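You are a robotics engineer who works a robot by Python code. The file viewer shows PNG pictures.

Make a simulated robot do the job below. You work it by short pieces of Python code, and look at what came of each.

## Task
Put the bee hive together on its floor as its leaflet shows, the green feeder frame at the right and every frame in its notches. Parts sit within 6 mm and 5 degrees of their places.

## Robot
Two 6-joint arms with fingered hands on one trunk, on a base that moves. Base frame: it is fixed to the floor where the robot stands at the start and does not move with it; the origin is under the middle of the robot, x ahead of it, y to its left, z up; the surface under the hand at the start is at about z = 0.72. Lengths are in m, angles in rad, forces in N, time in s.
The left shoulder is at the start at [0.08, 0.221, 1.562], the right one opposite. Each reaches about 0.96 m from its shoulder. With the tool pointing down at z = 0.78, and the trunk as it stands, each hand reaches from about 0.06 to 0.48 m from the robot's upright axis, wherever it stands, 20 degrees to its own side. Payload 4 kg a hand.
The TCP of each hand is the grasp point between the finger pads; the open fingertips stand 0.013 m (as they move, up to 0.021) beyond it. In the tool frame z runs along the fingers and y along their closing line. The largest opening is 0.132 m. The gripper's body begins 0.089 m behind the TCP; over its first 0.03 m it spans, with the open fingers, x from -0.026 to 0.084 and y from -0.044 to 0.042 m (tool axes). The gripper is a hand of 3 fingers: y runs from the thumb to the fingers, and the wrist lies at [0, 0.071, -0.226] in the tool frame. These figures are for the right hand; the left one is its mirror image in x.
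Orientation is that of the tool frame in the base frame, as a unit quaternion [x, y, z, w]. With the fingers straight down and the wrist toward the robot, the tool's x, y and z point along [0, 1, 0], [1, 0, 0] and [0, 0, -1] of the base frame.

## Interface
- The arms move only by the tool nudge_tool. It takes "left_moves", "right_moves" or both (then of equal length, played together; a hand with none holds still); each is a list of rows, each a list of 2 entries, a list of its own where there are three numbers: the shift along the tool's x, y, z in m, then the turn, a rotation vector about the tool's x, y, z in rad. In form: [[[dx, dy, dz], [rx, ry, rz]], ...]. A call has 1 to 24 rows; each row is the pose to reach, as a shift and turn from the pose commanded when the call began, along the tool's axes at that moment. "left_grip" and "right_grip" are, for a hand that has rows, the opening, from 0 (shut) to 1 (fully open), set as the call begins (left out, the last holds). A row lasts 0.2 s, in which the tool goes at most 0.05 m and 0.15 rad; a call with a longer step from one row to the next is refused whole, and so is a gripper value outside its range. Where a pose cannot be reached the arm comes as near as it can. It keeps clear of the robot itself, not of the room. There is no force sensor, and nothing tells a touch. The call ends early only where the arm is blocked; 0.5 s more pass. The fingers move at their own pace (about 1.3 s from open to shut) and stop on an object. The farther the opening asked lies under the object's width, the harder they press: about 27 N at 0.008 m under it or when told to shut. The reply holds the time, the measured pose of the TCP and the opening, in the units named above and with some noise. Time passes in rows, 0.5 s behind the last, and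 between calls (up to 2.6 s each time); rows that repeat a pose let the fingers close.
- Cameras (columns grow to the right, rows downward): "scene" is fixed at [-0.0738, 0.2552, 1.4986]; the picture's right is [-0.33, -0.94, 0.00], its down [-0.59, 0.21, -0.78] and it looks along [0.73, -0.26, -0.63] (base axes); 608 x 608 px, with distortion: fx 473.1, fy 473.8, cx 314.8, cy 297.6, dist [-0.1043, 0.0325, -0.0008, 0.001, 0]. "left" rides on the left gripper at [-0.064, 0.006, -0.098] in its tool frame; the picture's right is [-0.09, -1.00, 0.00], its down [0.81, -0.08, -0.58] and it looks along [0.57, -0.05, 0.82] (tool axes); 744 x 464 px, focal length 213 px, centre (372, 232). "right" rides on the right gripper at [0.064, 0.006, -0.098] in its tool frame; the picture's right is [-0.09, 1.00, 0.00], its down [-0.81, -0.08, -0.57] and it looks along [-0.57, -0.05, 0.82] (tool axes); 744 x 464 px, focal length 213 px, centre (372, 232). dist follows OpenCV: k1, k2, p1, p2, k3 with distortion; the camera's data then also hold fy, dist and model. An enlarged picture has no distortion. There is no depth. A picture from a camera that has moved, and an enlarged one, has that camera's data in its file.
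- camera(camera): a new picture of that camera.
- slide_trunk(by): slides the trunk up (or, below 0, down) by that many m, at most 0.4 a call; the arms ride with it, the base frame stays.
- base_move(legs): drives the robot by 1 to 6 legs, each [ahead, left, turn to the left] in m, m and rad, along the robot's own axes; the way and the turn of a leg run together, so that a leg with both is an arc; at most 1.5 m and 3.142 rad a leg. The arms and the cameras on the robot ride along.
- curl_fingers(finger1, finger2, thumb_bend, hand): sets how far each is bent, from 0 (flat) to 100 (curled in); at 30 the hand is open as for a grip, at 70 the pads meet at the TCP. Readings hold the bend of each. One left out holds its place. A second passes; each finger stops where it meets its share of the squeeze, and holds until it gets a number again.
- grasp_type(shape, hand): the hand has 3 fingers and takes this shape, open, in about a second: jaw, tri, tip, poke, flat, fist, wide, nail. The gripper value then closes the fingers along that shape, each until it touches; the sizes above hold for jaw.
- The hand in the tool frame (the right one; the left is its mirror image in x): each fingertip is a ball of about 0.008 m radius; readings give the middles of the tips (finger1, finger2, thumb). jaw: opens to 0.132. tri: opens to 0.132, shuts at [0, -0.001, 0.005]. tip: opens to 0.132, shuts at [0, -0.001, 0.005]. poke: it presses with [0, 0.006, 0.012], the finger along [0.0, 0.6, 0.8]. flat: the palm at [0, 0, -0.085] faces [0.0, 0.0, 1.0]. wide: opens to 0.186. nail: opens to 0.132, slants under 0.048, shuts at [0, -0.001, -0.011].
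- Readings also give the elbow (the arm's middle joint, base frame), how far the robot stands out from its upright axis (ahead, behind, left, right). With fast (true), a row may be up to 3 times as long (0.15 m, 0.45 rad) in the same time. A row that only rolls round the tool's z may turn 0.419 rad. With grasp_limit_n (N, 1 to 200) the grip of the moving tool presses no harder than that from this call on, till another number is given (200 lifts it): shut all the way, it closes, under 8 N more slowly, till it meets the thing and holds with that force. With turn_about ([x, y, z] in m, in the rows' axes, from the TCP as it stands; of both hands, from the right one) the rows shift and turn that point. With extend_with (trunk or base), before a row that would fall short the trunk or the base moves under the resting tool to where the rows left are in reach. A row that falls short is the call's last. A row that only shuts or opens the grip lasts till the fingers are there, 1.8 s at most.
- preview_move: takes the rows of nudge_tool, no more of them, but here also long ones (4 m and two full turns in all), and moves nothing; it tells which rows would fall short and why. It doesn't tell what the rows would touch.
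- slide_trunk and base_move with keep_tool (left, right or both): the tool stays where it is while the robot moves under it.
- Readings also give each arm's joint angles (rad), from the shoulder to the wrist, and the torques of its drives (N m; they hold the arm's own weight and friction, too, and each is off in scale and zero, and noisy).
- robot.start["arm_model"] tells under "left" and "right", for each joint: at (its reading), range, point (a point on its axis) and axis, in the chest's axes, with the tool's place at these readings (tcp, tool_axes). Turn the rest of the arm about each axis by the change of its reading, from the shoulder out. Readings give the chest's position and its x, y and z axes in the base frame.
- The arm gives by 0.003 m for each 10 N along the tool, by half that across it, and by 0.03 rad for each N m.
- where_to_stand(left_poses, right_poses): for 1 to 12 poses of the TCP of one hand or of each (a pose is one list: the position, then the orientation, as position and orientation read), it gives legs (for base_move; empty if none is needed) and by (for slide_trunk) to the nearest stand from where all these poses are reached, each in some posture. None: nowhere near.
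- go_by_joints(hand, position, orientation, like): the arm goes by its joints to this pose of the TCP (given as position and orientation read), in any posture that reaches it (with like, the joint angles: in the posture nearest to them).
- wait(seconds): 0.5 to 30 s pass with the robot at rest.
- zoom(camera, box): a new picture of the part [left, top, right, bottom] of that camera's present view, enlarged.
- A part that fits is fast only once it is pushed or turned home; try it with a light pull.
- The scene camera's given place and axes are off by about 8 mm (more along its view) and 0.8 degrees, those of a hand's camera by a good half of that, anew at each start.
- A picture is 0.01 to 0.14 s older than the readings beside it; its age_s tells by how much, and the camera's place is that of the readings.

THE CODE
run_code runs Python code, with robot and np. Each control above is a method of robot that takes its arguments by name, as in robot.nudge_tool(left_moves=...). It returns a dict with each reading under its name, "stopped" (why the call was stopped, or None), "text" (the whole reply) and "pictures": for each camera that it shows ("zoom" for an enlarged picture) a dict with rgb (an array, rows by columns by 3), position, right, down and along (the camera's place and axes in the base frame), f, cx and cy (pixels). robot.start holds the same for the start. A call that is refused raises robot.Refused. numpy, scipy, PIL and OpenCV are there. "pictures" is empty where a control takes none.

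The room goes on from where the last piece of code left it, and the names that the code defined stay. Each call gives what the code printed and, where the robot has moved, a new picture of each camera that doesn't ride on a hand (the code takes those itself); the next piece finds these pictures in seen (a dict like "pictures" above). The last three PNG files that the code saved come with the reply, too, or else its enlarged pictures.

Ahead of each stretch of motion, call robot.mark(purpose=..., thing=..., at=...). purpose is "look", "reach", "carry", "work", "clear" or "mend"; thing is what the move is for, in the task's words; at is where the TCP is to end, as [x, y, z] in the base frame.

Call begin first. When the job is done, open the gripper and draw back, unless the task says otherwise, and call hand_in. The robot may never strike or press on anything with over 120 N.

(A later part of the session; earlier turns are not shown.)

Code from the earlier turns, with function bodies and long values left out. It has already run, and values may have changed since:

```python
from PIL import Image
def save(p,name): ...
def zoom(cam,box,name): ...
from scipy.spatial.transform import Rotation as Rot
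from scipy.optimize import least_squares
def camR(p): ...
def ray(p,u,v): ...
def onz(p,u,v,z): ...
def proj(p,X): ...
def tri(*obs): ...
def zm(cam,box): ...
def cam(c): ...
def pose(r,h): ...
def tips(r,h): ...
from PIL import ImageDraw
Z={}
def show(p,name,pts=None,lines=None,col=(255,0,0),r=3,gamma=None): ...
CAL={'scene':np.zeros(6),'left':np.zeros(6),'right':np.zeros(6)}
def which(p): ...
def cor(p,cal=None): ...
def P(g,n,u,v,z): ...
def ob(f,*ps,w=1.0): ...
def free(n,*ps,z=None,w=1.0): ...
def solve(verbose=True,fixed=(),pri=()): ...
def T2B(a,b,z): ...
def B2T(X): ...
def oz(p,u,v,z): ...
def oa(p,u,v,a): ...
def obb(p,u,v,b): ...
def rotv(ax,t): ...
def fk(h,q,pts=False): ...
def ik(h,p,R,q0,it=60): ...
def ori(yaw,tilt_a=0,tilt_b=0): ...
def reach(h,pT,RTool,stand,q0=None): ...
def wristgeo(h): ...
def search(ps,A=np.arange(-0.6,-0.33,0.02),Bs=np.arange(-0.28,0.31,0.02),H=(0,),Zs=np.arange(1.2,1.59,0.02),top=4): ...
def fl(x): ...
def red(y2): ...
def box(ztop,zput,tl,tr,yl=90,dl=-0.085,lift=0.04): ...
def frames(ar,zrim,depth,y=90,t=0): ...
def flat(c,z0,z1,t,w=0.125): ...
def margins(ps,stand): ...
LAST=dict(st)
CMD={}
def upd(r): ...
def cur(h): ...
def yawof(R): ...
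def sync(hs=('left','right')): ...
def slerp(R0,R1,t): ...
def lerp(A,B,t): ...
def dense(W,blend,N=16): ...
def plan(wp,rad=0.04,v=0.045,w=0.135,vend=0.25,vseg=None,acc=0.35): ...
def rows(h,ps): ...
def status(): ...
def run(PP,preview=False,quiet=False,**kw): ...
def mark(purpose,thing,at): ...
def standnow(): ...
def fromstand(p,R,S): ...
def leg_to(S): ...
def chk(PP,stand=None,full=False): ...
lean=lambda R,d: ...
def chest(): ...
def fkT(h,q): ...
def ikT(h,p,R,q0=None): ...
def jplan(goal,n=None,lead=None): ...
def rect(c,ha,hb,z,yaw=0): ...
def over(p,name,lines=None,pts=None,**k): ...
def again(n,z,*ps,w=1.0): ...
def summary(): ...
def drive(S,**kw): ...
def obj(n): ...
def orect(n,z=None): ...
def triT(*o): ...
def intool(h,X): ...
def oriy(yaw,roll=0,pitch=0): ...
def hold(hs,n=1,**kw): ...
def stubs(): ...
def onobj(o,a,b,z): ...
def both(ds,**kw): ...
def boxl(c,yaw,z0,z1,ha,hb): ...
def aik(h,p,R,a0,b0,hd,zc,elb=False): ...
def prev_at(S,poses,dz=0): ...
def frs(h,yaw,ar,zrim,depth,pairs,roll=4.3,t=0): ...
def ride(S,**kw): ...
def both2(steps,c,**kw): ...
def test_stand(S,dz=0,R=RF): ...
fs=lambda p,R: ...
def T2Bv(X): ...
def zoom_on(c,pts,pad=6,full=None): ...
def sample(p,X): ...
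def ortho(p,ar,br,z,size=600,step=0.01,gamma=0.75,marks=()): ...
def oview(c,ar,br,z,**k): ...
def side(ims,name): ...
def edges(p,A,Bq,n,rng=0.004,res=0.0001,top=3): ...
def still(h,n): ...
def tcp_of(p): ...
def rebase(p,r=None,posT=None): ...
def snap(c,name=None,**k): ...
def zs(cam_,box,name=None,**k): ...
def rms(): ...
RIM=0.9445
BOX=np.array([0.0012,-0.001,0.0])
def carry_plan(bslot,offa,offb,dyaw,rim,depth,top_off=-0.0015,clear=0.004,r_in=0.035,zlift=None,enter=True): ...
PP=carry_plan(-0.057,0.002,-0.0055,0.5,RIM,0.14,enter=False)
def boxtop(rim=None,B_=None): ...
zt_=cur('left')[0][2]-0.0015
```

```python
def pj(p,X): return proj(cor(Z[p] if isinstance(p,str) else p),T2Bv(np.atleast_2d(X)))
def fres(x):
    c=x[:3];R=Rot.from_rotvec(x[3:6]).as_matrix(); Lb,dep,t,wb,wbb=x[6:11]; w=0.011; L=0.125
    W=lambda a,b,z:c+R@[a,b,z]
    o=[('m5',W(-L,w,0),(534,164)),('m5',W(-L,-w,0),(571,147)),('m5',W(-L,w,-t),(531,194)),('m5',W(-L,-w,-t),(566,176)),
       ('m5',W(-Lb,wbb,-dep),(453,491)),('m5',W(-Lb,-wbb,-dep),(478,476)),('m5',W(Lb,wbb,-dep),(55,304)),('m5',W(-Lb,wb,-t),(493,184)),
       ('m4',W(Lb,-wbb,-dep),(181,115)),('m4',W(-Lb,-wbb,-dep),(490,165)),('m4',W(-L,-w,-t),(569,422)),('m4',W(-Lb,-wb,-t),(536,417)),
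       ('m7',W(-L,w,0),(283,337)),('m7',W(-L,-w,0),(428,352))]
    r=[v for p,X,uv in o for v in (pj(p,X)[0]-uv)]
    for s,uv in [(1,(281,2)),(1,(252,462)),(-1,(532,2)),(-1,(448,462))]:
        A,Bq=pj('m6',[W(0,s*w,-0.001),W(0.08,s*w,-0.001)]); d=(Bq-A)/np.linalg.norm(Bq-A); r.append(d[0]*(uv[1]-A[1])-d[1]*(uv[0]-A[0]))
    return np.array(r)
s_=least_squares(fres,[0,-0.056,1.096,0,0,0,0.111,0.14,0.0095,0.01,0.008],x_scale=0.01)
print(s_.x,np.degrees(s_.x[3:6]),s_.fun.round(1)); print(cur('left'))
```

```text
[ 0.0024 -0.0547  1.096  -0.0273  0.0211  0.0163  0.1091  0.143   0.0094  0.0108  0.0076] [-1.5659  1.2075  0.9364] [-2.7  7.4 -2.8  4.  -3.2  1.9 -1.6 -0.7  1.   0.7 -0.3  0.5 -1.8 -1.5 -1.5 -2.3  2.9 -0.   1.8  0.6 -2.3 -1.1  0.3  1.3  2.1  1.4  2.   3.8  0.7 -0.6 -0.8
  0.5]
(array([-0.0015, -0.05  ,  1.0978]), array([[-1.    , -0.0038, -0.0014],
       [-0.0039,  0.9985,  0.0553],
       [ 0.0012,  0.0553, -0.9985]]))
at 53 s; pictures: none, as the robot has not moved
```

```python
def repose(h,c_now,R_now,c_goal,R_goal=np.eye(3)):
    "hand pose that takes a held thing from (c_now,R_now) to (c_goal,R_goal)"
    p,R=CMD[h]; dR=R_goal@R_now.T
    return np.array(c_goal)+dR@(p-np.array(c_now)),dR@R
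sync(['left'])
cF=s_.x[:3]; RFr=Rot.from_rotvec(s_.x[3:6]).as_matrix()
A_=repose('left',cF,RFr,(0.0012,-0.058,1.06),Rot.from_rotvec([-0.005,0,0.002]).as_matrix()); B_=(A_[0]+[0,0,0.957-1.06],A_[1])
PP=plan({'left':[A_,B_]},v=0.034,rad=0.015); run(PP)
def look_ends(b,rim,name1='z1.png',name2='z2.png',dz=0.0125):
    side([oview('left',(-0.145,-0.095),(b-0.035,b+0.035),rim,size=440),oview('left',(0.01,0.06),(b-0.07,b+0.07),rim,size=560)],name1)
    pa=zoom_on('right',[(a_,b+b_,rim+z_) for a_ in (0.1,0.14) for b_ in (-0.02,0.02) for z_ in (-0.018,0.016)])
    pb=zoom_on('right',[(a_,b+b_,rim+z_) for a_ in (-0.1,-0.14) for b_ in (-0.02,0.02) for z_ in (-0.018,0.016)])
    g=lambda p:Image.fromarray((255*(p['rgb']/255)**0.7).astype(np.uint8)).crop((100,0,644,464))
    side([g(pa),g(pb)],name2); return pa,pb
pa,pb=look_ends(-0.058,RIM)
Z['m3']=zs('scene',[340,175,450,285],'z3.png')
```

```text
6 rows
left [-0.0034 -0.0566  0.9608] yaw 89.5 w 0.0177 err [-0.0007 -0.0033  0.002 ] [ 0.003 -0.006 -0.001] q [-1.054  0.648  0.756  0.367 -0.876  2.442]
right [ 0.0192 -0.2721  1.0498] yaw -160.1 w 0.131 err [ 0.0042  0.0025 -0.0002] [0.006 0.003 0.005] q [ 0.965  0.18   1.728  0.675 -1.669  1.983]
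base [-0.38    0.2902] 0.23 chest z 1.5613 t 54.7
at 55 s; pictures: scene, z1.png, z2.png, z3.png
```

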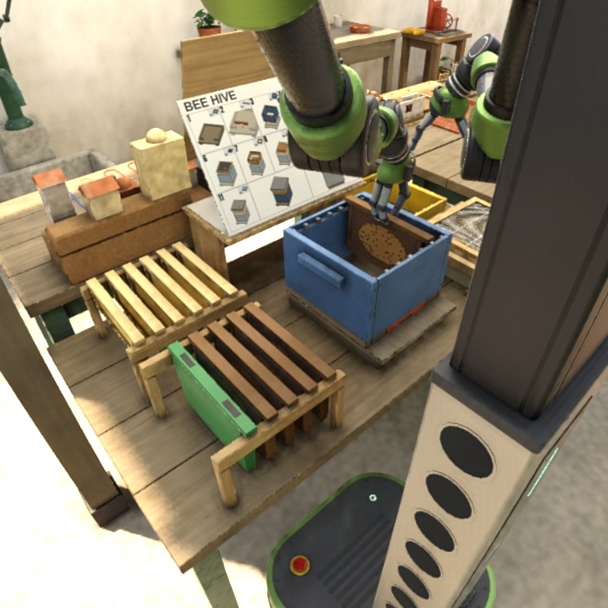

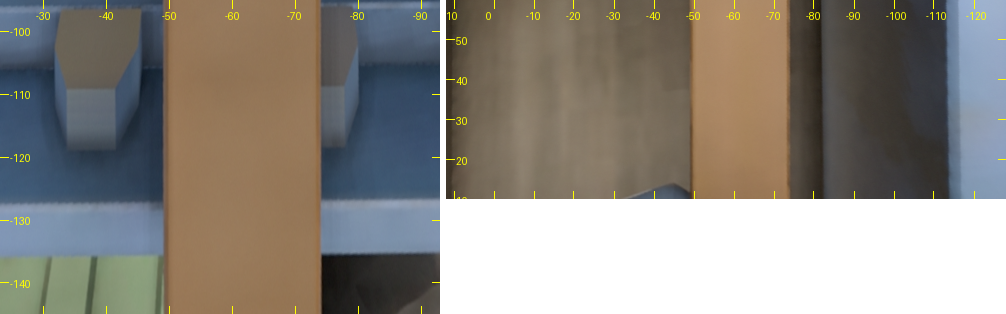

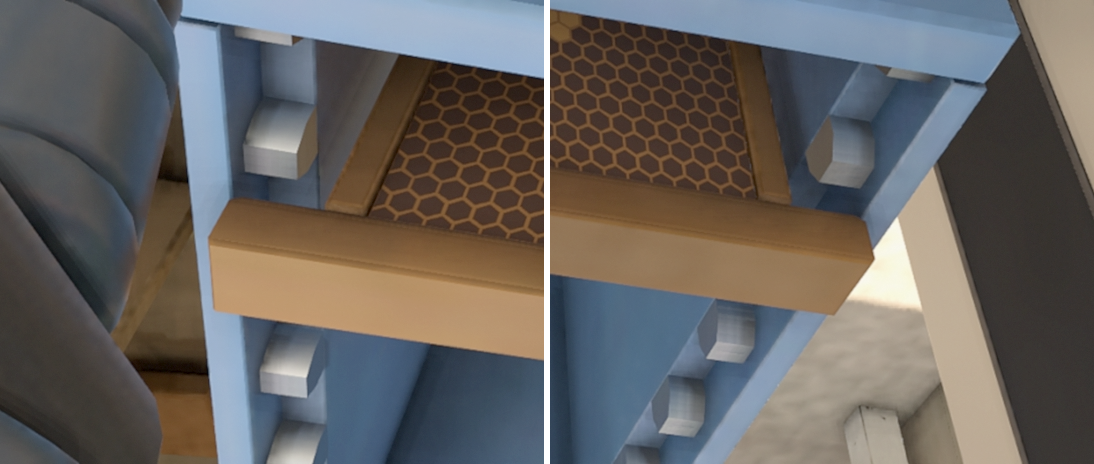

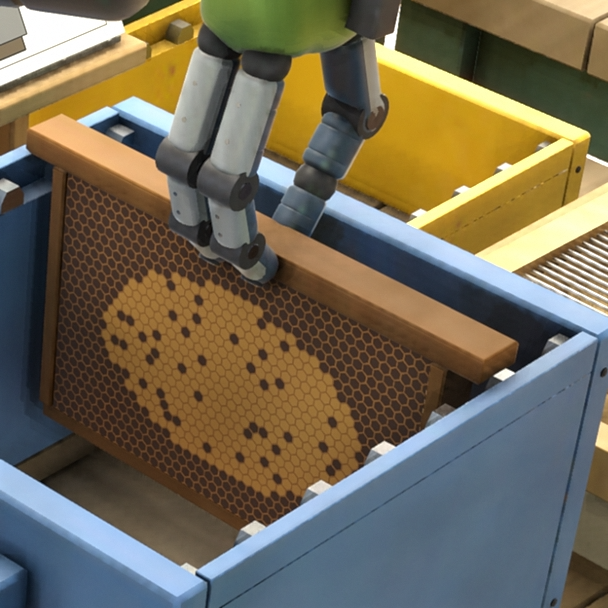

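```python
Z['pa']=pa; Z['pb']=pb
Z['c1']=zs('right',[240,245,460,382]); show(Z['c1'],'z1.png',gamma=0.7)
Z['c2']=zs('scene',[278,195,388,305],'z2.png')
Z['c3']=zs('scene',[360,205,460,305],'z3.png')
```

```text
at 55 s; pictures: z1.png, z2.png, z3.png
```

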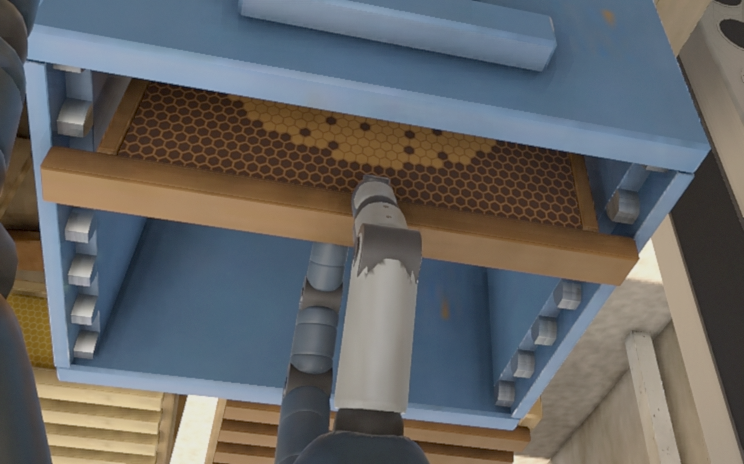

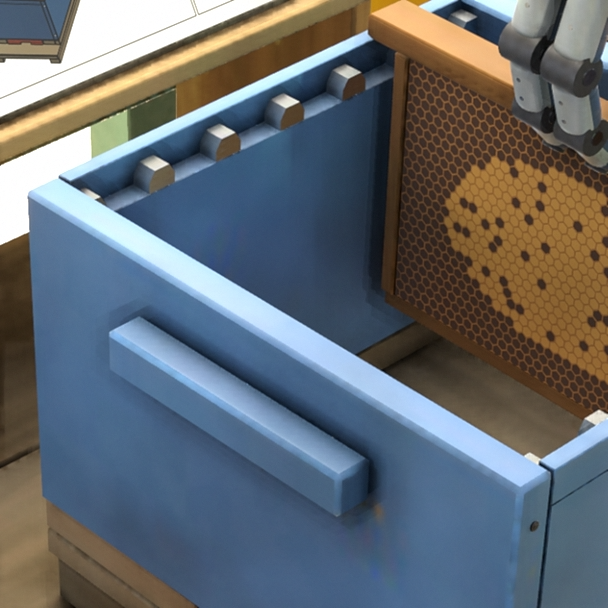

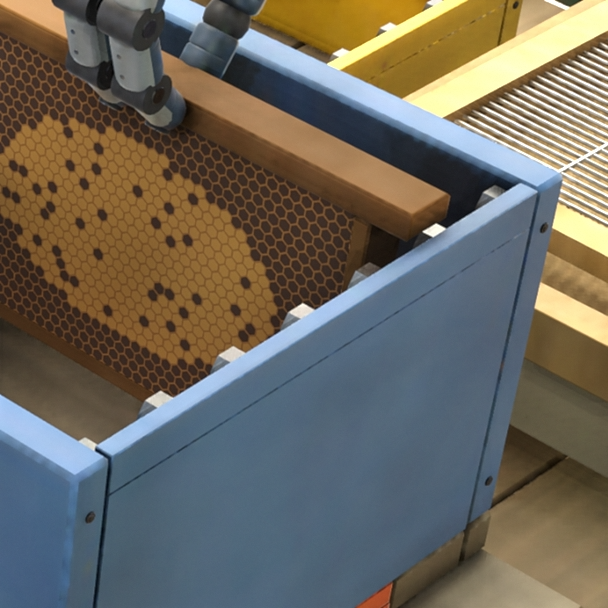

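```python
DIM=dict(ai=0.118,ao=0.127,hw=0.004,zt=-0.005,pitch=0.038,L=0.135,W=0.134,bi=0.118)
def tooth(end,k,sb,inner,d): return np.array([end*(d['ai'] if inner else d['ao']),k*d['pitch']+sb*d['hw'],d['zt']])
def bx(X): return np.array([BOX[0],BOX[1],RIM])+np.asarray(X)@rotv([0,0,1],BOX[2]).T
BO=[]
for p,end,k,pts in [('pa',1,-2,[(344,146),(397,153),(345,172),(396,180)]),('pa',1,0,[(360,368),(408,374),(360,391),(407,397)]),
                    ('pb',-1,-2,[(424,166),(387,161),(409,189),(373,183)]),('pb',-1,0,[(305,339),(268,335),(294,362),(256,358)]),('pb',-1,1,[(254,413),(219,410),(245,436),(210,433)])]:
    for (sb,inner),uv in zip([(-1,0),(-1,1),(1,0),(1,1)],pts): BO.append((p,lambda d,a=(end,k,sb,inner):tooth(*a,d),uv,1))
for p,end,lst in [('c2',1,{2:[(154,171),(168,164)],1:[(221,139),(234,132)],0:[(284,109),(297,102)],-1:[(346,79),(358,73)]}),('c3',-1,{2:[(146,401),(161,391)],1:[(217,355),(232,346)],0:[(287,312),(301,302)],-1:[(355,270),(368,262)],-2:[(421,232),(435,224)]})]:
    for k,pts in lst.items():
        for sb,uv in zip((1,-1),pts): BO.append((p,lambda d,a=(end,k,sb,1):tooth(*a,d),uv,1))
for p,sa,sb,uv in [('c1',1,1,(57,379)),('c1',-1,1,(516,430)),('c1',-1,-1,(711,150)),('c2',1,1,(27,194)),('c2',-1,1,(522,490)),('c3',-1,1,(77,479)),('c3',-1,-1,(564,174)),('m3',1,-1,(133,95))]:
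    BO.append((p,lambda d,sa=sa,sb=sb:np.array([sa*d['L'],sb*d['W'],0]),uv,0.6))
for sa,sb,uv in [(1,-1,(47,63)),(-1,-1,(677,171)),(1,1,(70,365)),(-1,1,(510,414))]:
    BO.append(('c1',lambda d,sa=sa,sb=sb:np.array([sa*d['ao'],sb*d['bi'],0]),uv,0.6))
LOC={'scene':np.zeros(6),'right':np.zeros(6),'left':np.zeros(6)}
def lcor(p,loc=None):
    if isinstance(p,str): p=Z[p]
    return cor(p,{c:CAL[c]+(loc or LOC)[c] for c in CAL})
def pjb(p,X,loc=None): return proj(lcor(p,loc),T2Bv(np.atleast_2d(bx(X))))
def fitbox(BO,free=True):
    keys=[k for k in DIM if free]
    def res(x):
        loc=dict(LOC); loc['scene']=x[:6]; loc['right']=x[6:12]; d=dict(DIM); d.update(zip(keys,x[12:]))
        r=[(pjb(p,f(d),loc)[0]-uv)*w for p,f,uv,w in BO]
        return np.r_[np.concatenate(r),x[:6]/[.002,.002,.002,.002,.002,.002],x[6:12]/[.002,.002,.002,.005,.005,.005],[(d[k]-DIM[k])/0.0007 for k in keys]]
    s=least_squares(res,np.r_[np.zeros(12),[DIM[k] for k in keys]],x_scale=0.001,loss='soft_l1',f_scale=1.5)
    LOC['scene']=s.x[:6]; LOC['right']=s.x[6:12]; DIM.update(zip(keys,s.x[12:]))
    r=s.fun[:2*len(BO)].reshape(-1,2); print('rms',np.sqrt((r**2).mean()),[(BO[i][0],BO[i][2],r[i].round(1)) for i in np.where(np.abs(r).max(1)>3)[0]]); print(LOC,{k:round(float(v),4) for k,v in DIM.items()})
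fitbox(BO)
BAR=dict(L=0.125,w=0.011,t=0.0095)
def fitbar(obs,guess,freeL=False):
    "obs: (picture,(end,side,level),(u,v)); side +1 left; level 0 top, 1 bottom"
    def res(x):
        R=Rot.from_rotvec(x[3:6]).as_matrix(); L=x[6]
        r=[pjb(p,x[:3]+R@[e*L,s*BAR['w'],-l*BAR['t']])[0]-uv for p,(e,s,l),uv in obs]
        return np.r_[np.concatenate(r),x[3]/0.03,(L-BAR['L'])/(0.003 if freeL else 0.0002)]
    s=least_squares(res,np.r_[guess,0,0,0,BAR['L']],x_scale=0.001,loss='soft_l1',f_scale=2); x=s.x; R=Rot.from_rotvec(x[3:6]).as_matrix()
    print('bar centre (mm)',(x[:3]*1000).round(1),'rpy deg',np.degrees(x[3:6]).round(2),'L',round(x[6],4),'rms',np.sqrt((s.fun**2).mean()).round(1))
    print(' far end',((x[:3]+R@[x[6],0,0])*1000).round(1),' near end',((x[:3]-R@[x[6],0,0])*1000).round(1))
    return x[:3],R
c,Rb=fitbar([('pa',(1,-1,0),(309,241)),('pa',(1,1,0),(315,311)),('pa',(1,-1,1),(332,198)),('pb',(-1,-1,0),(425,257)),('pb',(-1,1,0),(386,316)),('pb',(-1,-1,1),(416,219)),
 ('m3',(1,1,0),(26,130)),('m3',(1,-1,0),(61,113)),('m3',(1,1,1),(28,151)),('m3',(-1,1,0),(482,362)),('m3',(-1,-1,0),(520,340)),('m3',(-1,1,1),(479,386))],(0,-0.06,0.014),freeL=True)
print(cur('left')[0])
```

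```text
rms 1.3533082561059693 [('pb', (373, 183), array([-3.2, -0.5])), ('pb', (305, 339), array([0. , 4.5])), ('pb', (268, 335), array([0.6, 3.5])), ('pb', (254, 413), array([0.7, 4.8])), ('pb', (219, 410), array([1.1, 3.3])), ('pb', (210, 433), array([-0.1, -4. ]))]
{'scene': array([-0.0011,  0.0009,  0.0012,  0.0028,  0.0014,  0.012 ]), 'right': array([ 0.0005, -0.0016, -0.0008,  0.0008,  0.0003,  0.005 ]), 'left': array([0., 0., 0., 0., 0., 0.])} {'ai': 0.1181, 'ao': 0.1279, 'hw': 0.0042, 'zt': -0.0054, 'pitch': 0.0377, 'L': 0.1353, 'W': 0.1336, 'bi': 0.1177}
bar centre (mm) [ -0.1 -63.7  14. ] rpy deg [-0.11 -0.3  -0.75] L 0.1261 rms 1.4
 far end [126.  -65.4  14.7]  near end [-126.3  -62.1   13.4]
[-0.0034 -0.0566  0.9608]
at 55 s; pictures: none, as the robot has not moved
```

```python
def fitbox(BO,free=True,prior=None):
    global BOX,RIM
    keys=[k for k in DIM if free]; D0=dict(DIM); B0=np.r_[BOX,RIM]
    def res(x):
        global BOX,RIM
        BOX=x[12:15].copy(); RIM=x[15]
        loc=dict(LOC); loc['scene']=x[:6]; loc['right']=x[6:12]; d=dict(DIM); d.update(zip(keys,x[16:]))
        r=[(pjb(p,f(d),loc)[0]-uv)*w for p,f,uv,w in BO]
        return np.r_[np.concatenate(r),x[:6]/[.001,.001,.001,.001,.001,.001],x[6:12]/[.0015,.0015,.0015,.004,.004,.004],[(d[k]-D0[k])/0.0007 for k in keys],(x[15]-B0[3])/0.001]
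    s=least_squares(res,np.r_[np.zeros(12),B0,[DIM[k] for k in keys]],x_scale=0.001,loss='soft_l1',f_scale=1.5); res(s.x)
    LOC['scene']=s.x[:6]; LOC['right']=s.x[6:12]; DIM.update(zip(keys,s.x[16:]))
    r=s.fun[:2*len(BO)].reshape(-1,2); print('rms',np.sqrt((r**2).mean()),[(BO[i][0],BO[i][2],r[i].round(1)) for i in np.where(np.abs(r).max(1)>4)[0]]); print('BOX',BOX[:2],np.degrees(BOX[2]),RIM,LOC,{k:round(float(v),4) for k,v in DIM.items()})
fitbox(BO)
BAR['L']=0.126
OB1=[('pa',(1,-1,0),(309,241)),('pa',(1,1,0),(315,311)),('pa',(1,-1,1),(332,198)),('pb',(-1,-1,0),(425,257)),('pb',(-1,1,0),(386,316)),('pb',(-1,-1,1),(416,219)),
 ('m3',(1,1,0),(26,130)),('m3',(1,-1,0),(61,113)),('m3',(1,1,1),(28,151)),('m3',(-1,1,0),(482,362)),('m3',(-1,-1,0),(520,340)),('m3',(-1,1,1),(479,386))]
c,Rb=fitbar(OB1,(0,-0.06,0.014))
def slot(i): return (3.5-i)*DIM['pitch']
def shift_bar(c,Rb,goal,roll=False):
    "hand pose (relative to the command) that moves the bar from c,Rb to goal, level; box frame"
    p,R=CMD['left']; pm=cur('left')[0]; Rz=rotv([0,0,1],BOX[2]); rv=Rot.from_matrix(Rb).as_rotvec()
    if not roll: rv[0]=0
    dR=Rz@Rot.from_rotvec(-rv).as_matrix()@Rz.T; arm=pm-bx(c)
    return p+Rz@(np.array(goal)-c)+(dR@arm-arm),dR@R
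A_=shift_bar(c,Rb,(0,slot(5),0.0125)); B_=(A_[0]+[0,0,-0.0065],A_[1])
PP=plan({'left':[A_,B_]},v=0.006,rad=0.003); run(PP)
def barlines(c,R=np.eye(3)):
    V=lambda e,s,l:T2Bv(bx(np.array(c)+R@[e*BAR['L'],s*BAR['w'],-l*BAR['t']]))
    return [(V(1,s,l),V(-1,s,l)) for s in(-1,1) for l in (0,1)]+[(V(e,1,l),V(e,-1,l)) for e in(-1,1) for l in (0,1)]+[(V(e,s,0),V(e,s,1)) for e in(-1,1) for s in (-1,1)]
def ends(b,z,mark_=True):
    "enlarge both ends of a bar (box frame b, top z) in the right and scene cameras; a 2x2 sheet of 500 px tiles"
    sheet=Image.new('RGB',(1000,900)); T={}
    for j,cn in enumerate(('right','scene')):
        full=snap(cn)
        for i,e in enumerate((1,-1)):
            ctr=bx((e*0.122,b,z-0.006)); uv=proj(lcor(full),T2Bv(ctr))[0]; H,W=full['rgb'].shape[:2]
            w=W/(8 if cn=='right' else 12); h=w*H/W; x0=np.clip(uv[0]-w/2,0,W-w); y0=np.clip(uv[1]-h/2,0,H-h)
            p=zs(cn,[round(x0),round(y0),round(x0+w),round(y0+h)]); Hh,Ww=p['rgb'].shape[:2]
            ox,oy=(Ww-500)//2,(Hh-450)//2
            q=dict(p); q['rgb']=p['rgb'][oy:oy+450,ox:ox+500]; q['cx']=p['cx']-ox+500*i; q['cy']=p['cy']-oy+450*j
            sheet.paste(Image.fromarray((255*(q['rgb']/255)**0.75).astype(np.uint8)),(500*i,450*j)); T[cn[0]+('f' if e>0 else 'n')]=q
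            if mark_:
                d=ImageDraw.Draw(sheet)
                for s in (-1,1):
                    for l in (0,1):
                        if l==1 and s==(1 if cn=='right' else -1): continue
                        u,v=pjb(q,(e*BAR['L'],b+s*BAR['w'],z-l*BAR['t']))[0]; d.ellipse([u-2,v-2,u+2,v+2],fill=(255,0,0))
    sheet.save('z1.png'); Z.update(T); return T
T=ends(slot(5),0.006)
```

```text
rms 1.412096487106578 [('pb', (305, 339), array([0., 5.])), ('pb', (254, 413), array([0.8, 5.4]))]
BOX [0.001  0.0003] 0.6342959680275436 0.9451611114918509 {'scene': array([ 0.0005,  0.0007, -0.0002,  0.0014,  0.0001,  0.0036]), 'right': array([-0.0022, -0.0007,  0.0002, -0.0003,  0.0035, -0.0033]), 'left': array([0., 0., 0., 0., 0., 0.])} {'ai': 0.1177, 'ao': 0.1275, 'hw': 0.0042, 'zt': -0.0054, 'pitch': 0.0378, 'L': 0.1349, 'W': 0.1339, 'bi': 0.1177}
bar centre (mm) [ -0.2 -63.8  13.9] rpy deg [ 0.02 -0.28 -0.73] L 0.1257 rms 1.4
 far end [125.5 -65.4  14.5]  near end [-125.9  -62.3   13.3]
4 rows
left [-0.0027 -0.0497  0.9506] yaw 90.4 w 0.018 err [-0.0001 -0.0036 -0.0003] [ 0.    -0.003  0.003] q [-1.045  0.625  0.768  0.374 -0.866  2.445]
right [ 0.0192 -0.2722  1.0498] yaw -160.1 w 0.131 err [ 0.0042  0.0024 -0.0002] [0.006 0.003 0.005] q [ 0.965  0.18   1.726  0.675 -1.669  1.983]
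base [-0.38    0.2902] 0.23 chest z 1.5613 t 56.0
at 56 s; pictures: scene, z1.png
```

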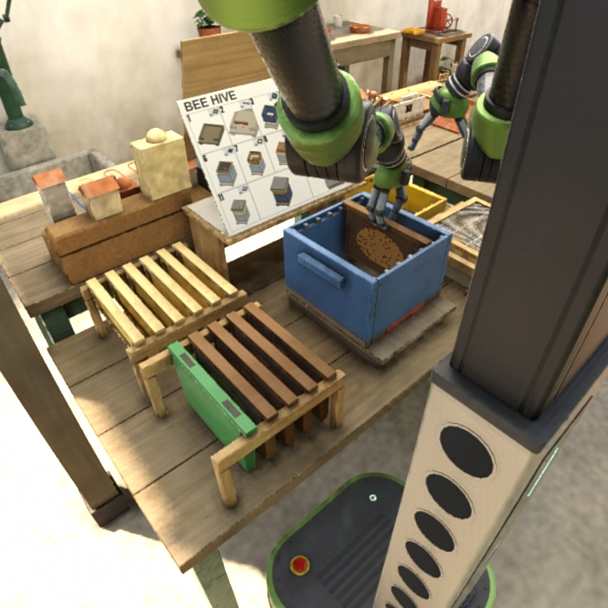

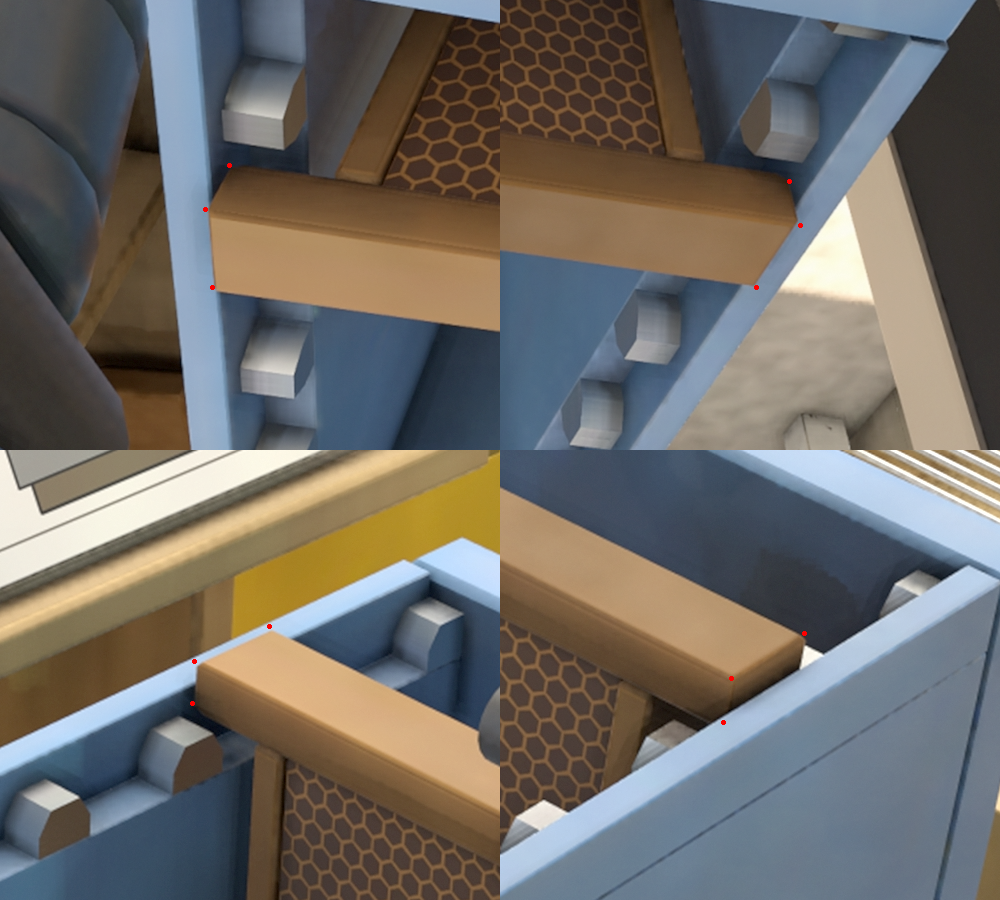

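```python
p,R=CMD['left']
run(plan({'left':[(p+[0,0,-0.0118],R)]},v=0.008))
T=ends(slot(5),-0.0065)
```

```text
4 rows
left [-0.0026 -0.0493  0.9422] yaw 90.3 w 0.0182 err [ 0.0001 -0.0032  0.0031] [-0.002 -0.002  0.001] q [-1.045  0.642  0.707  0.389 -0.826  2.423]
right [ 0.0189 -0.2718  1.05  ] yaw -160.1 w 0.131 err [0.0039 0.0028 0.    ] [0.004 0.001 0.005] q [ 0.965  0.18   1.726  0.675 -1.669  1.983]
base [-0.38    0.2902] 0.23 chest z 1.5613 t 57.3
at 57 s; pictures: scene, z1.png
```

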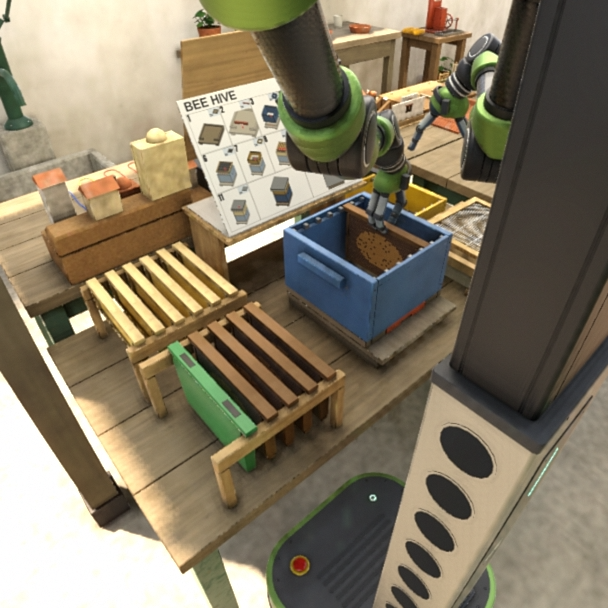

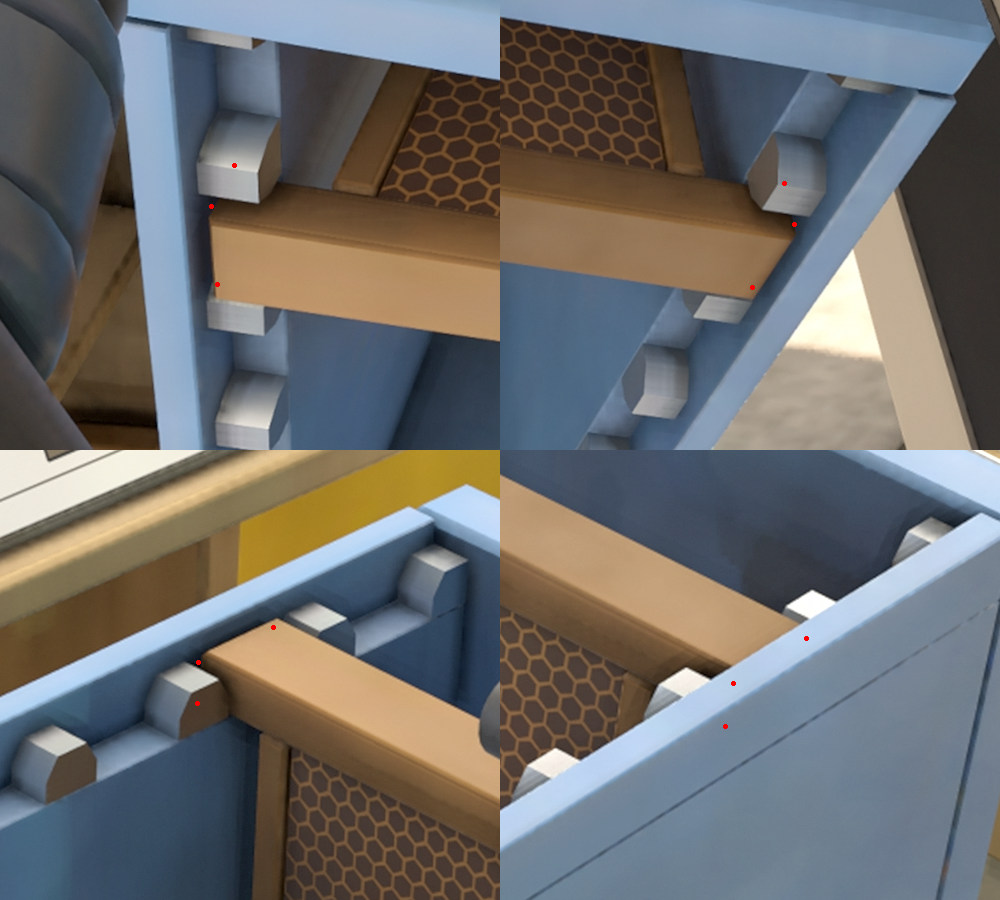

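```python
RFp=oriy(89.6,3.5)
def back_plan(target,R=None,zsafe=None):
    p,R0_=CMD['left']; R=RFp if R is None else R; target=np.array(target,float)
    zs_=zsafe or RIM+0.04
    W=[(np.array([p[0],p[1],max(zs_,p[2]+0.03)]),R0_),(np.array([p[0]+(target[0]-p[0])*0.3,0.2,zs_]),slerp(R0_,R,0.5)),(target+[0,0,0.03],R),(target,R)]
    return plan({'left':W},rad=[0.02,0.06,0.03],v=0.046,vseg=[0.04,0.046,0.046,0.03],acc=0.3)
PP=back_plan((-0.0825,0.4883,0.899))
chk(PP)
mark('clear','brown brood frame',CMD['left'][0]+[0,0,0.04])
hold(['left'],left_grip=0.29,quiet=True)
mark('reach','green feeder frame',(-0.0825,0.4883,0.885))
run(PP)
T=ends(slot(5),-0.0065)
side([oview('left',(-0.07,0.0),(0.41,0.51),0.8812,size=480),oview('left',(-0.23,-0.16),(0.41,0.51),0.8812,size=480)],'z2.png')
print(B2T(tips(LAST,'left')))
```

```text
left min margin 0.11 at row 1 of 16; max pitch 1.62; min elbow z 1.18
16 rows
left [-0.0837  0.4868  0.9017] yaw 89.8 w 0.039 err [-0.0012 -0.0015  0.0027] [ 0.002 -0.01   0.002] q [ 0.164 -0.421  1.887  0.625 -1.581  1.365]
right [ 0.019  -0.2719  1.0499] yaw -160.1 w 0.131 err [ 0.004   0.0027 -0.0001] [0.006 0.003 0.005] q [ 0.965  0.183  1.717  0.675 -1.667  1.981]
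base [-0.38    0.2902] 0.23 chest z 1.5627 t 62.6
[[-0.0707  0.5143  0.8972]
 [-0.0953  0.5139  0.8983]
 [-0.0834  0.4594  0.8956]]
at 63 s; pictures: scene, z1.png, z2.png
```

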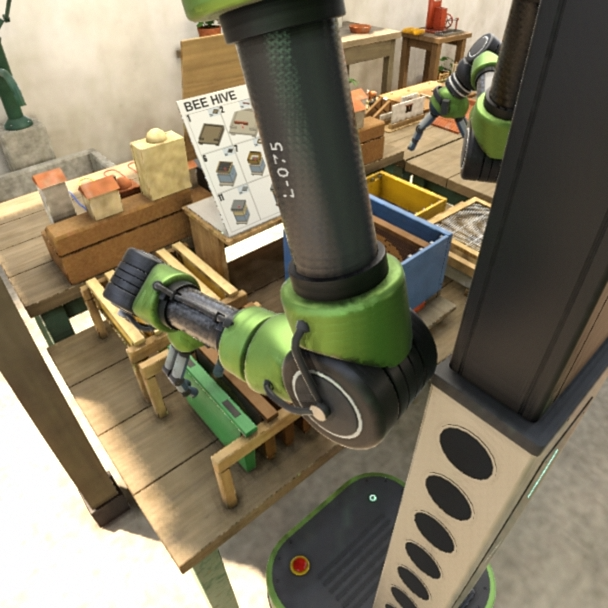

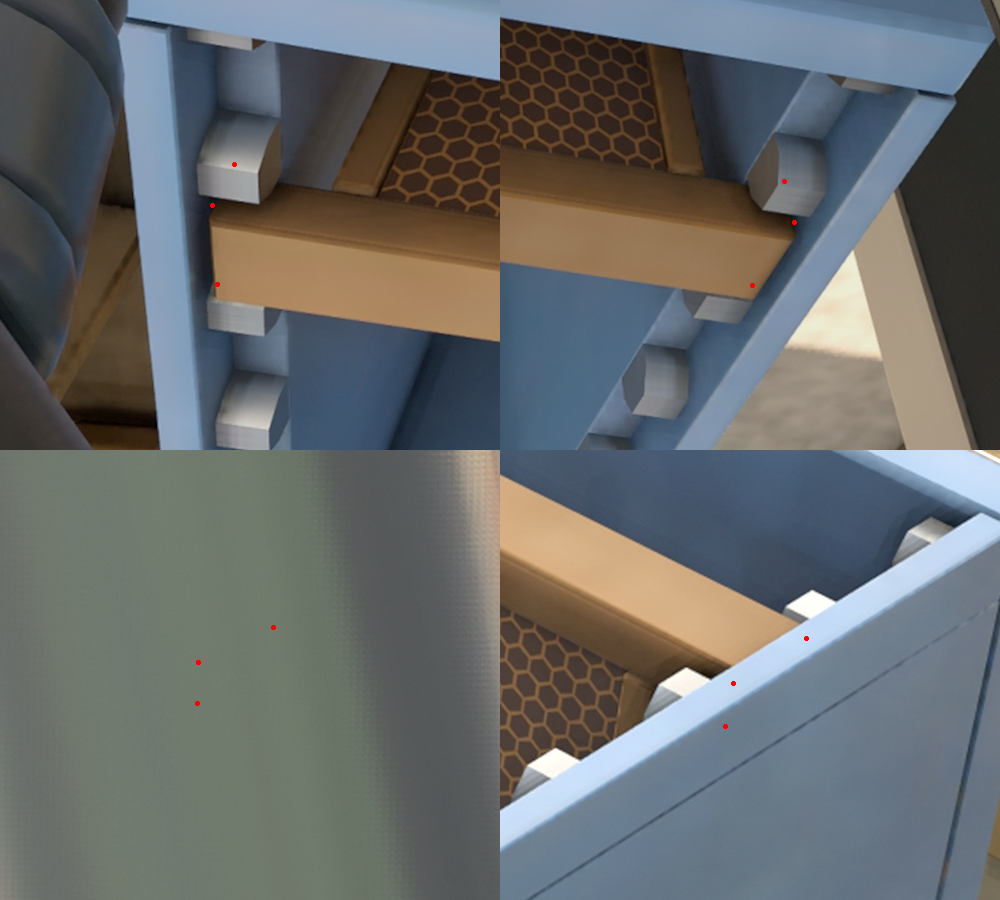

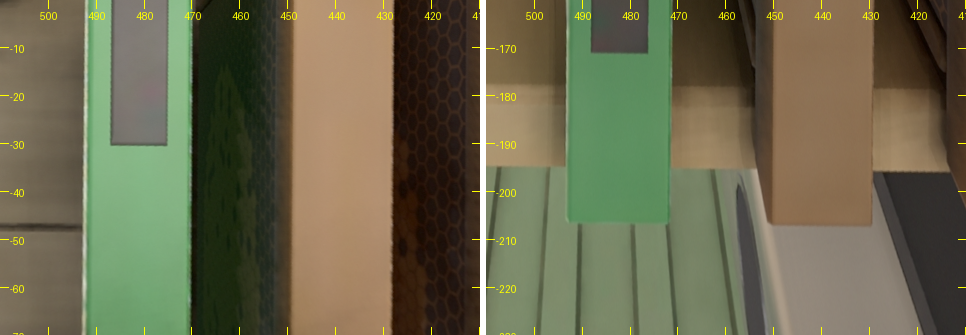

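```python
BAR['t']=0.0105; SEAT=-0.0045
def rel(h,target):
    "command that should bring the measured TCP to target, keeping the present tracking offset"
    return CMD[h][0]+np.array(target)-cur(h)[0]
R=CMD['left'][1]
W=[(rel('left',(-0.082,0.4822,0.897)),R),(rel('left',(-0.082,0.4822,0.8852)),R),(rel('left',(-0.082,0.513,0.8852)),R),(rel('left',(-0.082,0.5105,0.908)),R),(rel('left',(-0.082,0.439,0.906)),R),(rel('left',(-0.082,0.439,0.900)),R)]
PP=plan({'left':W},rad=[0.003,0.003,0.002,0.006,0.004],v=0.03,vseg=[0.008,0.008,0.012,0.012,0.03,0.012],acc=0.5)
mark('work','green feeder frame',(-0.082,0.513,0.885))
run(PP,left_grip=0.197)
side([oview('left',(-0.07,0.0),(0.39,0.54),0.8812,size=560),oview('left',(-0.23,-0.16),(0.39,0.54),0.8812,size=560)],'z2.png')
zs('left',[290,140,490,265],'z1.png',gamma=0.8)
print(B2T(tips(LAST,'left')))
```

```text
11 rows
left [-0.0811  0.4395  0.8992] yaw 89.8 w 0.0246 err [-0.0003 -0.0011  0.0019] [ 0.004 -0.009  0.002] q [-0.059 -0.419  1.881  0.637 -1.447  1.545]
right [ 0.0192 -0.2718  1.0499] yaw -160.1 w 0.131 err [ 0.0042  0.0028 -0.0001] [0.006 0.003 0.005] q [ 0.965  0.183  1.717  0.675 -1.667  1.981]
base [-0.38    0.2902] 0.23 chest z 1.5627 t 65.2
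[[-0.0691  0.4606  0.8946]
 [-0.0931  0.4606  0.8946]
 [-0.0814  0.4176  0.8933]]
at 65 s; pictures: scene, z2.png, z1.png
```

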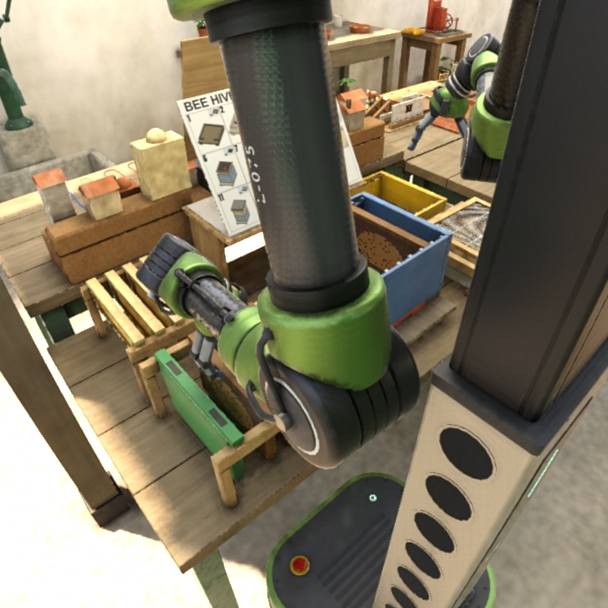

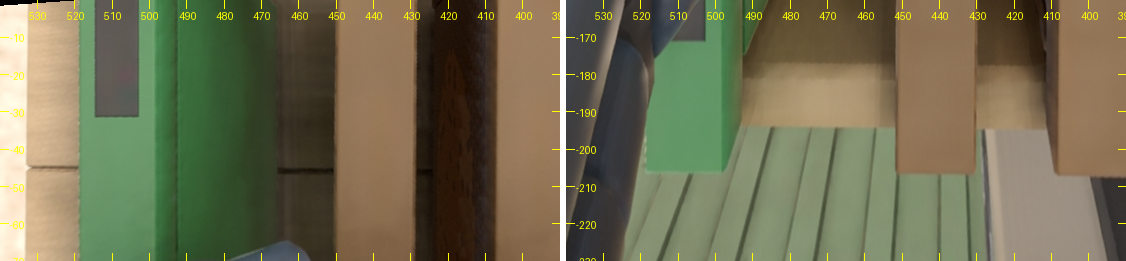

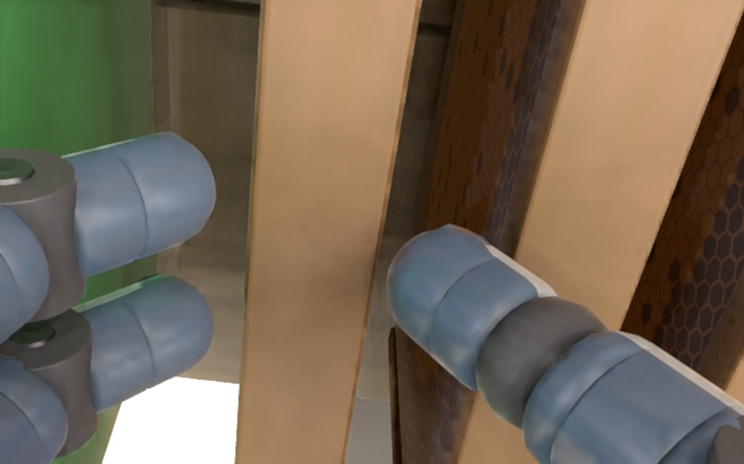

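```python
ERRBOX=np.array([0.0,-0.003,0.0015])
def pick(target,thing,force=14):
    mark('reach',thing,target)
    R=CMD['left'][1]; t=rel('left',target)
    run(plan({'left':[(t+[0,0,0.011],R),(t,R)]},v=0.009,rad=0.003),quiet=True)
    print('before',cur('left')[0],B2T(tips(LAST,'left')).round(4).tolist())
    hold(['left'],left_grip=0,grasp_limit_n=force,quiet=True)
    t=B2T(tips(LAST,'left')); print('after',cur('left')[0],t.round(4).tolist(),LAST['left_width'])
    return t
def carry(i,a_c,top,depth,thing,yaw_rack=-0.5,hover=0.0148,r_in=0.03,zlift=None,go=True,bias=0.0):
    t=B2T(tips(LAST,'left')); pm,Rm=cur('left'); p,R=CMD['left']
    off=np.array([a_c-pm[0],((t[0,1]+t[1,1])/2+t[2,1])/2-pm[1]-0.001,top-pm[2]])
    dy=BOX[2]-np.radians(yaw_rack+0.5); Rn=rotv([0,0,1],dy)@R
    hov=bx((0,slot(i)+bias,hover))-off-ERRBOX; zh=RIM+depth+0.018-off[2]
    zl=zlift or p[2]+depth+0.022
    W=[(np.array([p[0],p[1],zl]),R),(np.array([hov[0]-0.002,max(0.22,hov[1]+0.1),max(zh,zl)]),Rn),(np.array([hov[0],hov[1],zh+r_in*0.3]),Rn),(hov,Rn)]
    PP=plan({'left':W},rad=[0.022,0.06,r_in],v=0.046,vseg=[0.036,0.046,0.046,0.036],acc=0.3)
    chk(PP); r=run(PP,preview=True) if not go else None
    if go:
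        txt=robot.preview_move(left_moves=rows('left',PP['left'][:24]))['text']
        if 'every row' not in txt: print(txt); return PP
        mark('carry',thing,bx((0,slot(i),SEAT))); run(PP)
        ends(slot(i),hover)
    return PP
t=pick((-0.0807,0.4392,0.8825),'brown brood frame')
zs('left',[290,140,490,265],'z2.png',gamma=0.8)
if 0.0165<LAST['left_width']<0.023 and t[:,2].max()<0.8805:
    carry(4,-0.0805,0.8812,0.143,'brown brood frame')
```

```text
before [-0.079   0.4408  0.883 ] [[-0.0671, 0.462, 0.8783], [-0.0911, 0.4619, 0.8783], [-0.0789, 0.4201, 0.8774]]
after [-0.0802  0.4396  0.8813] [[-0.0682, 0.4564, 0.8769], [-0.0923, 0.4561, 0.8776], [-0.0805, 0.4219, 0.8779]] 0.018
left min margin 0.20 at row 5 of 21; max pitch 1.77; min elbow z 1.19
21 rows
left [ 0.003  -0.0155  0.9592] yaw 90.3 w 0.018 err [ 0.0015 -0.0015  0.0006] [ 0.002 -0.002  0.002] q [-1.002  0.508  0.99   0.391 -0.974  2.438]
right [ 0.0191 -0.272   1.0499] yaw -160.1 w 0.131 err [ 0.0041  0.0026 -0.0001] [0.006 0.003 0.005] q [ 0.965  0.18   1.726  0.675 -1.669  1.983]
base [-0.38    0.2902] 0.23 chest z 1.5626 t 72.2
at 72 s; pictures: scene, z2.png, z1.png
```

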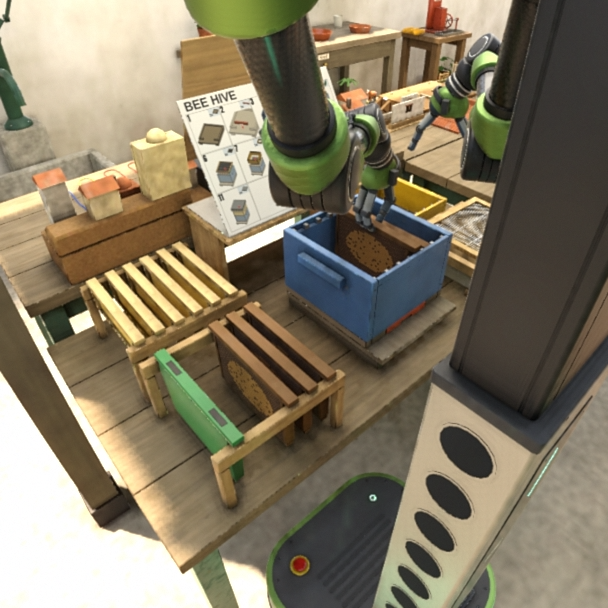

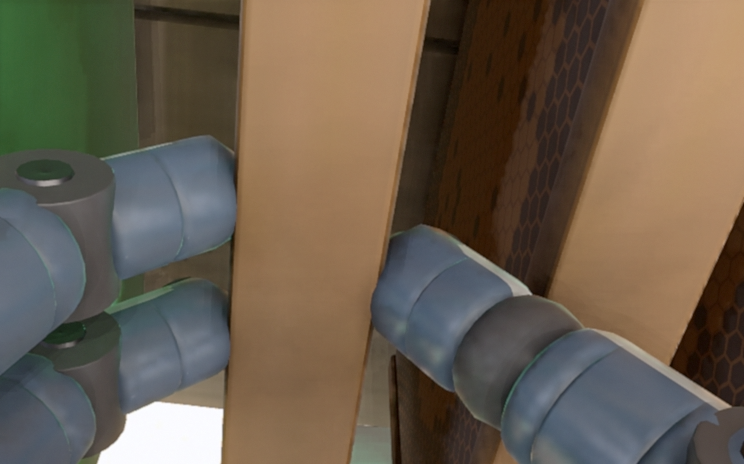

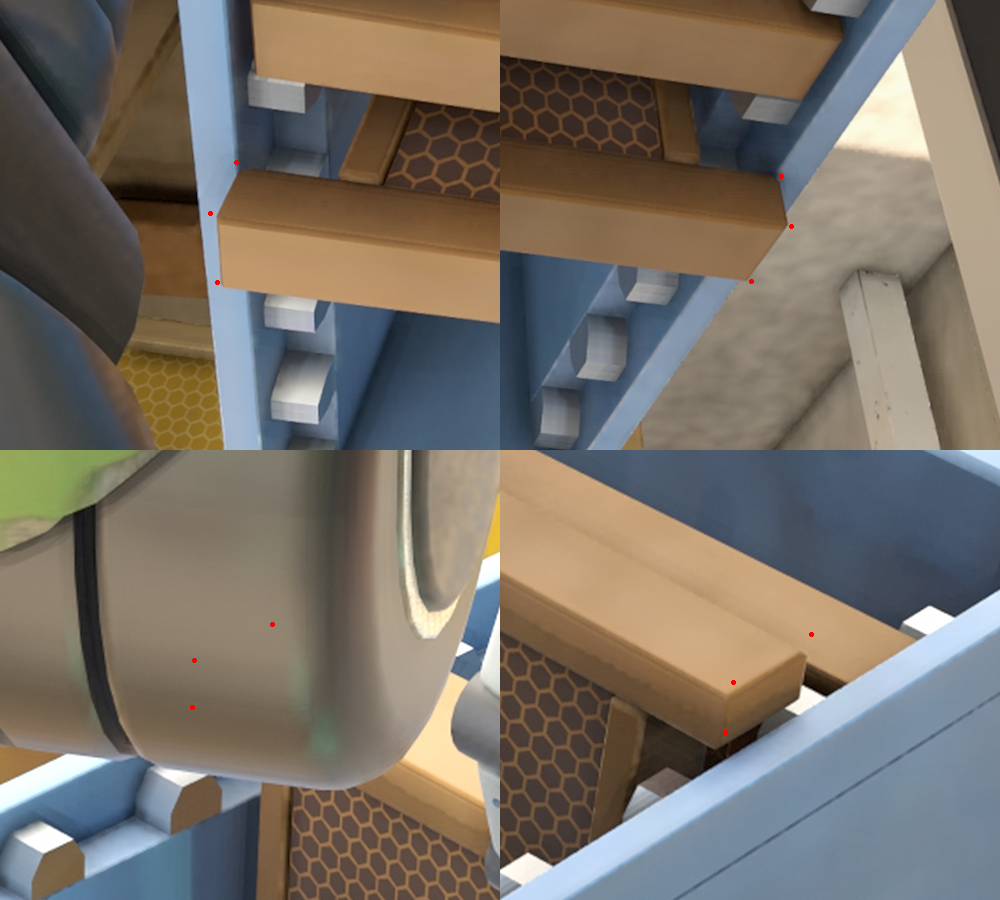

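```python
def bar_line(bc,z,arngs,show_=False):
    "bar centre b at the given a-ranges, from the left camera (table frame)"
    out=[];ims=[]
    for a0,a1 in arngs:
        p=zoom_on('left',[(a,bc+s*0.022,z) for a in (a0,a1) for s in(-1,1)])
        e=[edges(p,(a0,bc+s*0.011,z),(a1,bc+s*0.011,z),(0,1,0),rng=0.006) for s in (1,-1)]
        best=max(((x[1]*y[1])**.5*np.exp(-((0.022+(x[0]-y[0])/1000-0.0216)/0.001)**2/2),x[0],y[0]) for x in e[0] for y in e[1])
        out.append(((a0+a1)/2,bc+(best[1]+best[2])/2000,0.022+(best[1]-best[2])/1000,best[0]))
        if show_: ims.append(ortho(p,(a0,a1),(bc-0.025,bc+0.025),z,size=300))
    if show_: side(ims,'z3.png')
    (a0,b0,_,_),(a1,b1,_,_)=out; yaw=np.arctan2(b1-b0,a1-a0)
    print('bar line',np.round(out,4).tolist(),'yaw %.2f'%np.degrees(yaw)); return out,yaw
def fitbar(obs,guess,yaw=None,pitch_sd=0.02):
    def res(x):
        R=Rot.from_rotvec(x[3:6]).as_matrix(); L=BAR['L']
        r=[pjb(p,x[:3]+R@[e*L,s*BAR['w'],-l*BAR['t']])[0]-uv for p,(e,s,l),uv in obs]
        return np.r_[np.concatenate(r)/2,x[3]/0.02,x[4]/pitch_sd,0 if yaw is None else (x[5]-(yaw-BOX[2]))/0.0015]
    s=least_squares(res,np.r_[guess,0,0,0],x_scale=0.001,loss='soft_l1',f_scale=2); x=s.x; R=Rot.from_rotvec(x[3:6]).as_matrix()
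    print('bar centre (mm)',(x[:3]*1000).round(1),'rpy deg',np.degrees(x[3:6]).round(2),'rms px',(2*np.sqrt((s.fun**2).mean())).round(1))
    print(' far end',((x[:3]+R@[BAR['L'],0,0])*1000).round(1),' near end',((x[:3]-R@[BAR['L'],0,0])*1000).round(1))
    return x[:3],R
def fit_ends(i,rf=None,rn=None,sf=None,sn=None,hover=0.0148):
    "rf, rn: (bottom right, top right, top left); sf, sn: (bottom left, top left, top right)"
    obs=[]
    for k,e,pts in (('rf',1,rf),('rn',-1,rn),('sf',1,sf),('sn',-1,sn)):
        if pts:
            ids=[(e,-1,1),(e,-1,0),(e,1,0)] if k[0]=='r' else [(e,1,1),(e,1,0),(e,-1,0)]
            obs+=[(k,d,uv) for d,uv in zip(ids,pts) if uv]
    pm=cur('left')[0]
    o,yaw=bar_line(pm[1]-0.0015,RIM+hover-0.001,[(-0.11,-0.07),(0.03,0.065)],show_=True)
    return fitbar(obs,(0,slot(i),hover),yaw)
BAR['L']=0.1253
c,Rb=fit_ends(4,rf=[(239,169),(217,218),(222,287)],rn=[(779,176),(788,225),(747,280)],sn=[(725,745),(726,697),(806,654)])
print(slot(4))
```

```text
bar line [[-0.09, -0.0145, 0.0215, 0.4457], [0.0475, -0.015, 0.021, 0.4663]] yaw -0.23
bar centre (mm) [ -1.2 -18.7  14.9] rpy deg [-0.09 -0.83 -0.9 ] rms px 2.4
 far end [124.1 -20.7  16.8]  near end [-126.5  -16.7   13.1]
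-0.018875561422474645
at 72 s; pictures: z3.png
```

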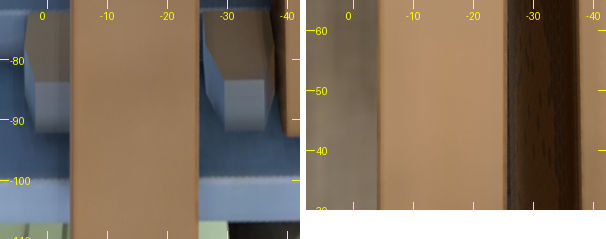

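```python
def seat(c,Rb,i,ztop,db=0.0,da=0.0):
    A_=shift_bar(c,Rb,(da,slot(i)+db,max(min(c[2],0.0135),ztop))); B_=(A_[0]+[0,0,ztop-max(min(c[2],0.0135),ztop)],A_[1])
    W=[A_,B_] if abs(B_[0][2]-A_[0][2])>1e-4 else [A_]
    run(plan({'left':W},v=0.006,rad=0.003)); ends(slot(i)+db,ztop)
seat(c,Rb,4,0.002)
print(B2T(tips(LAST,'left')))
zs('left',[290,140,490,265],'z2.png',gamma=0.8)
```

```text
4 rows
left [ 0.0026 -0.0164  0.9457] yaw 91.3 w 0.018 err [-0.0001 -0.0023  0.0001] [ 0.004 -0.006  0.003] q [-0.997  0.525  0.92   0.407 -0.93   2.431]
right [ 0.019  -0.272   1.0499] yaw -160.1 w 0.131 err [ 0.004   0.0025 -0.0001] [0.006 0.003 0.005] q [ 0.965  0.18   1.726  0.675 -1.669  1.983]
base [-0.38    0.2902] 0.23 chest z 1.5626 t 73.3
[[ 0.0141  0.0007  0.9411]
 [-0.01   -0.0003  0.9422]
 [ 0.0023 -0.0343  0.9406]]
at 73 s; pictures: scene, z1.png, z2.png
```

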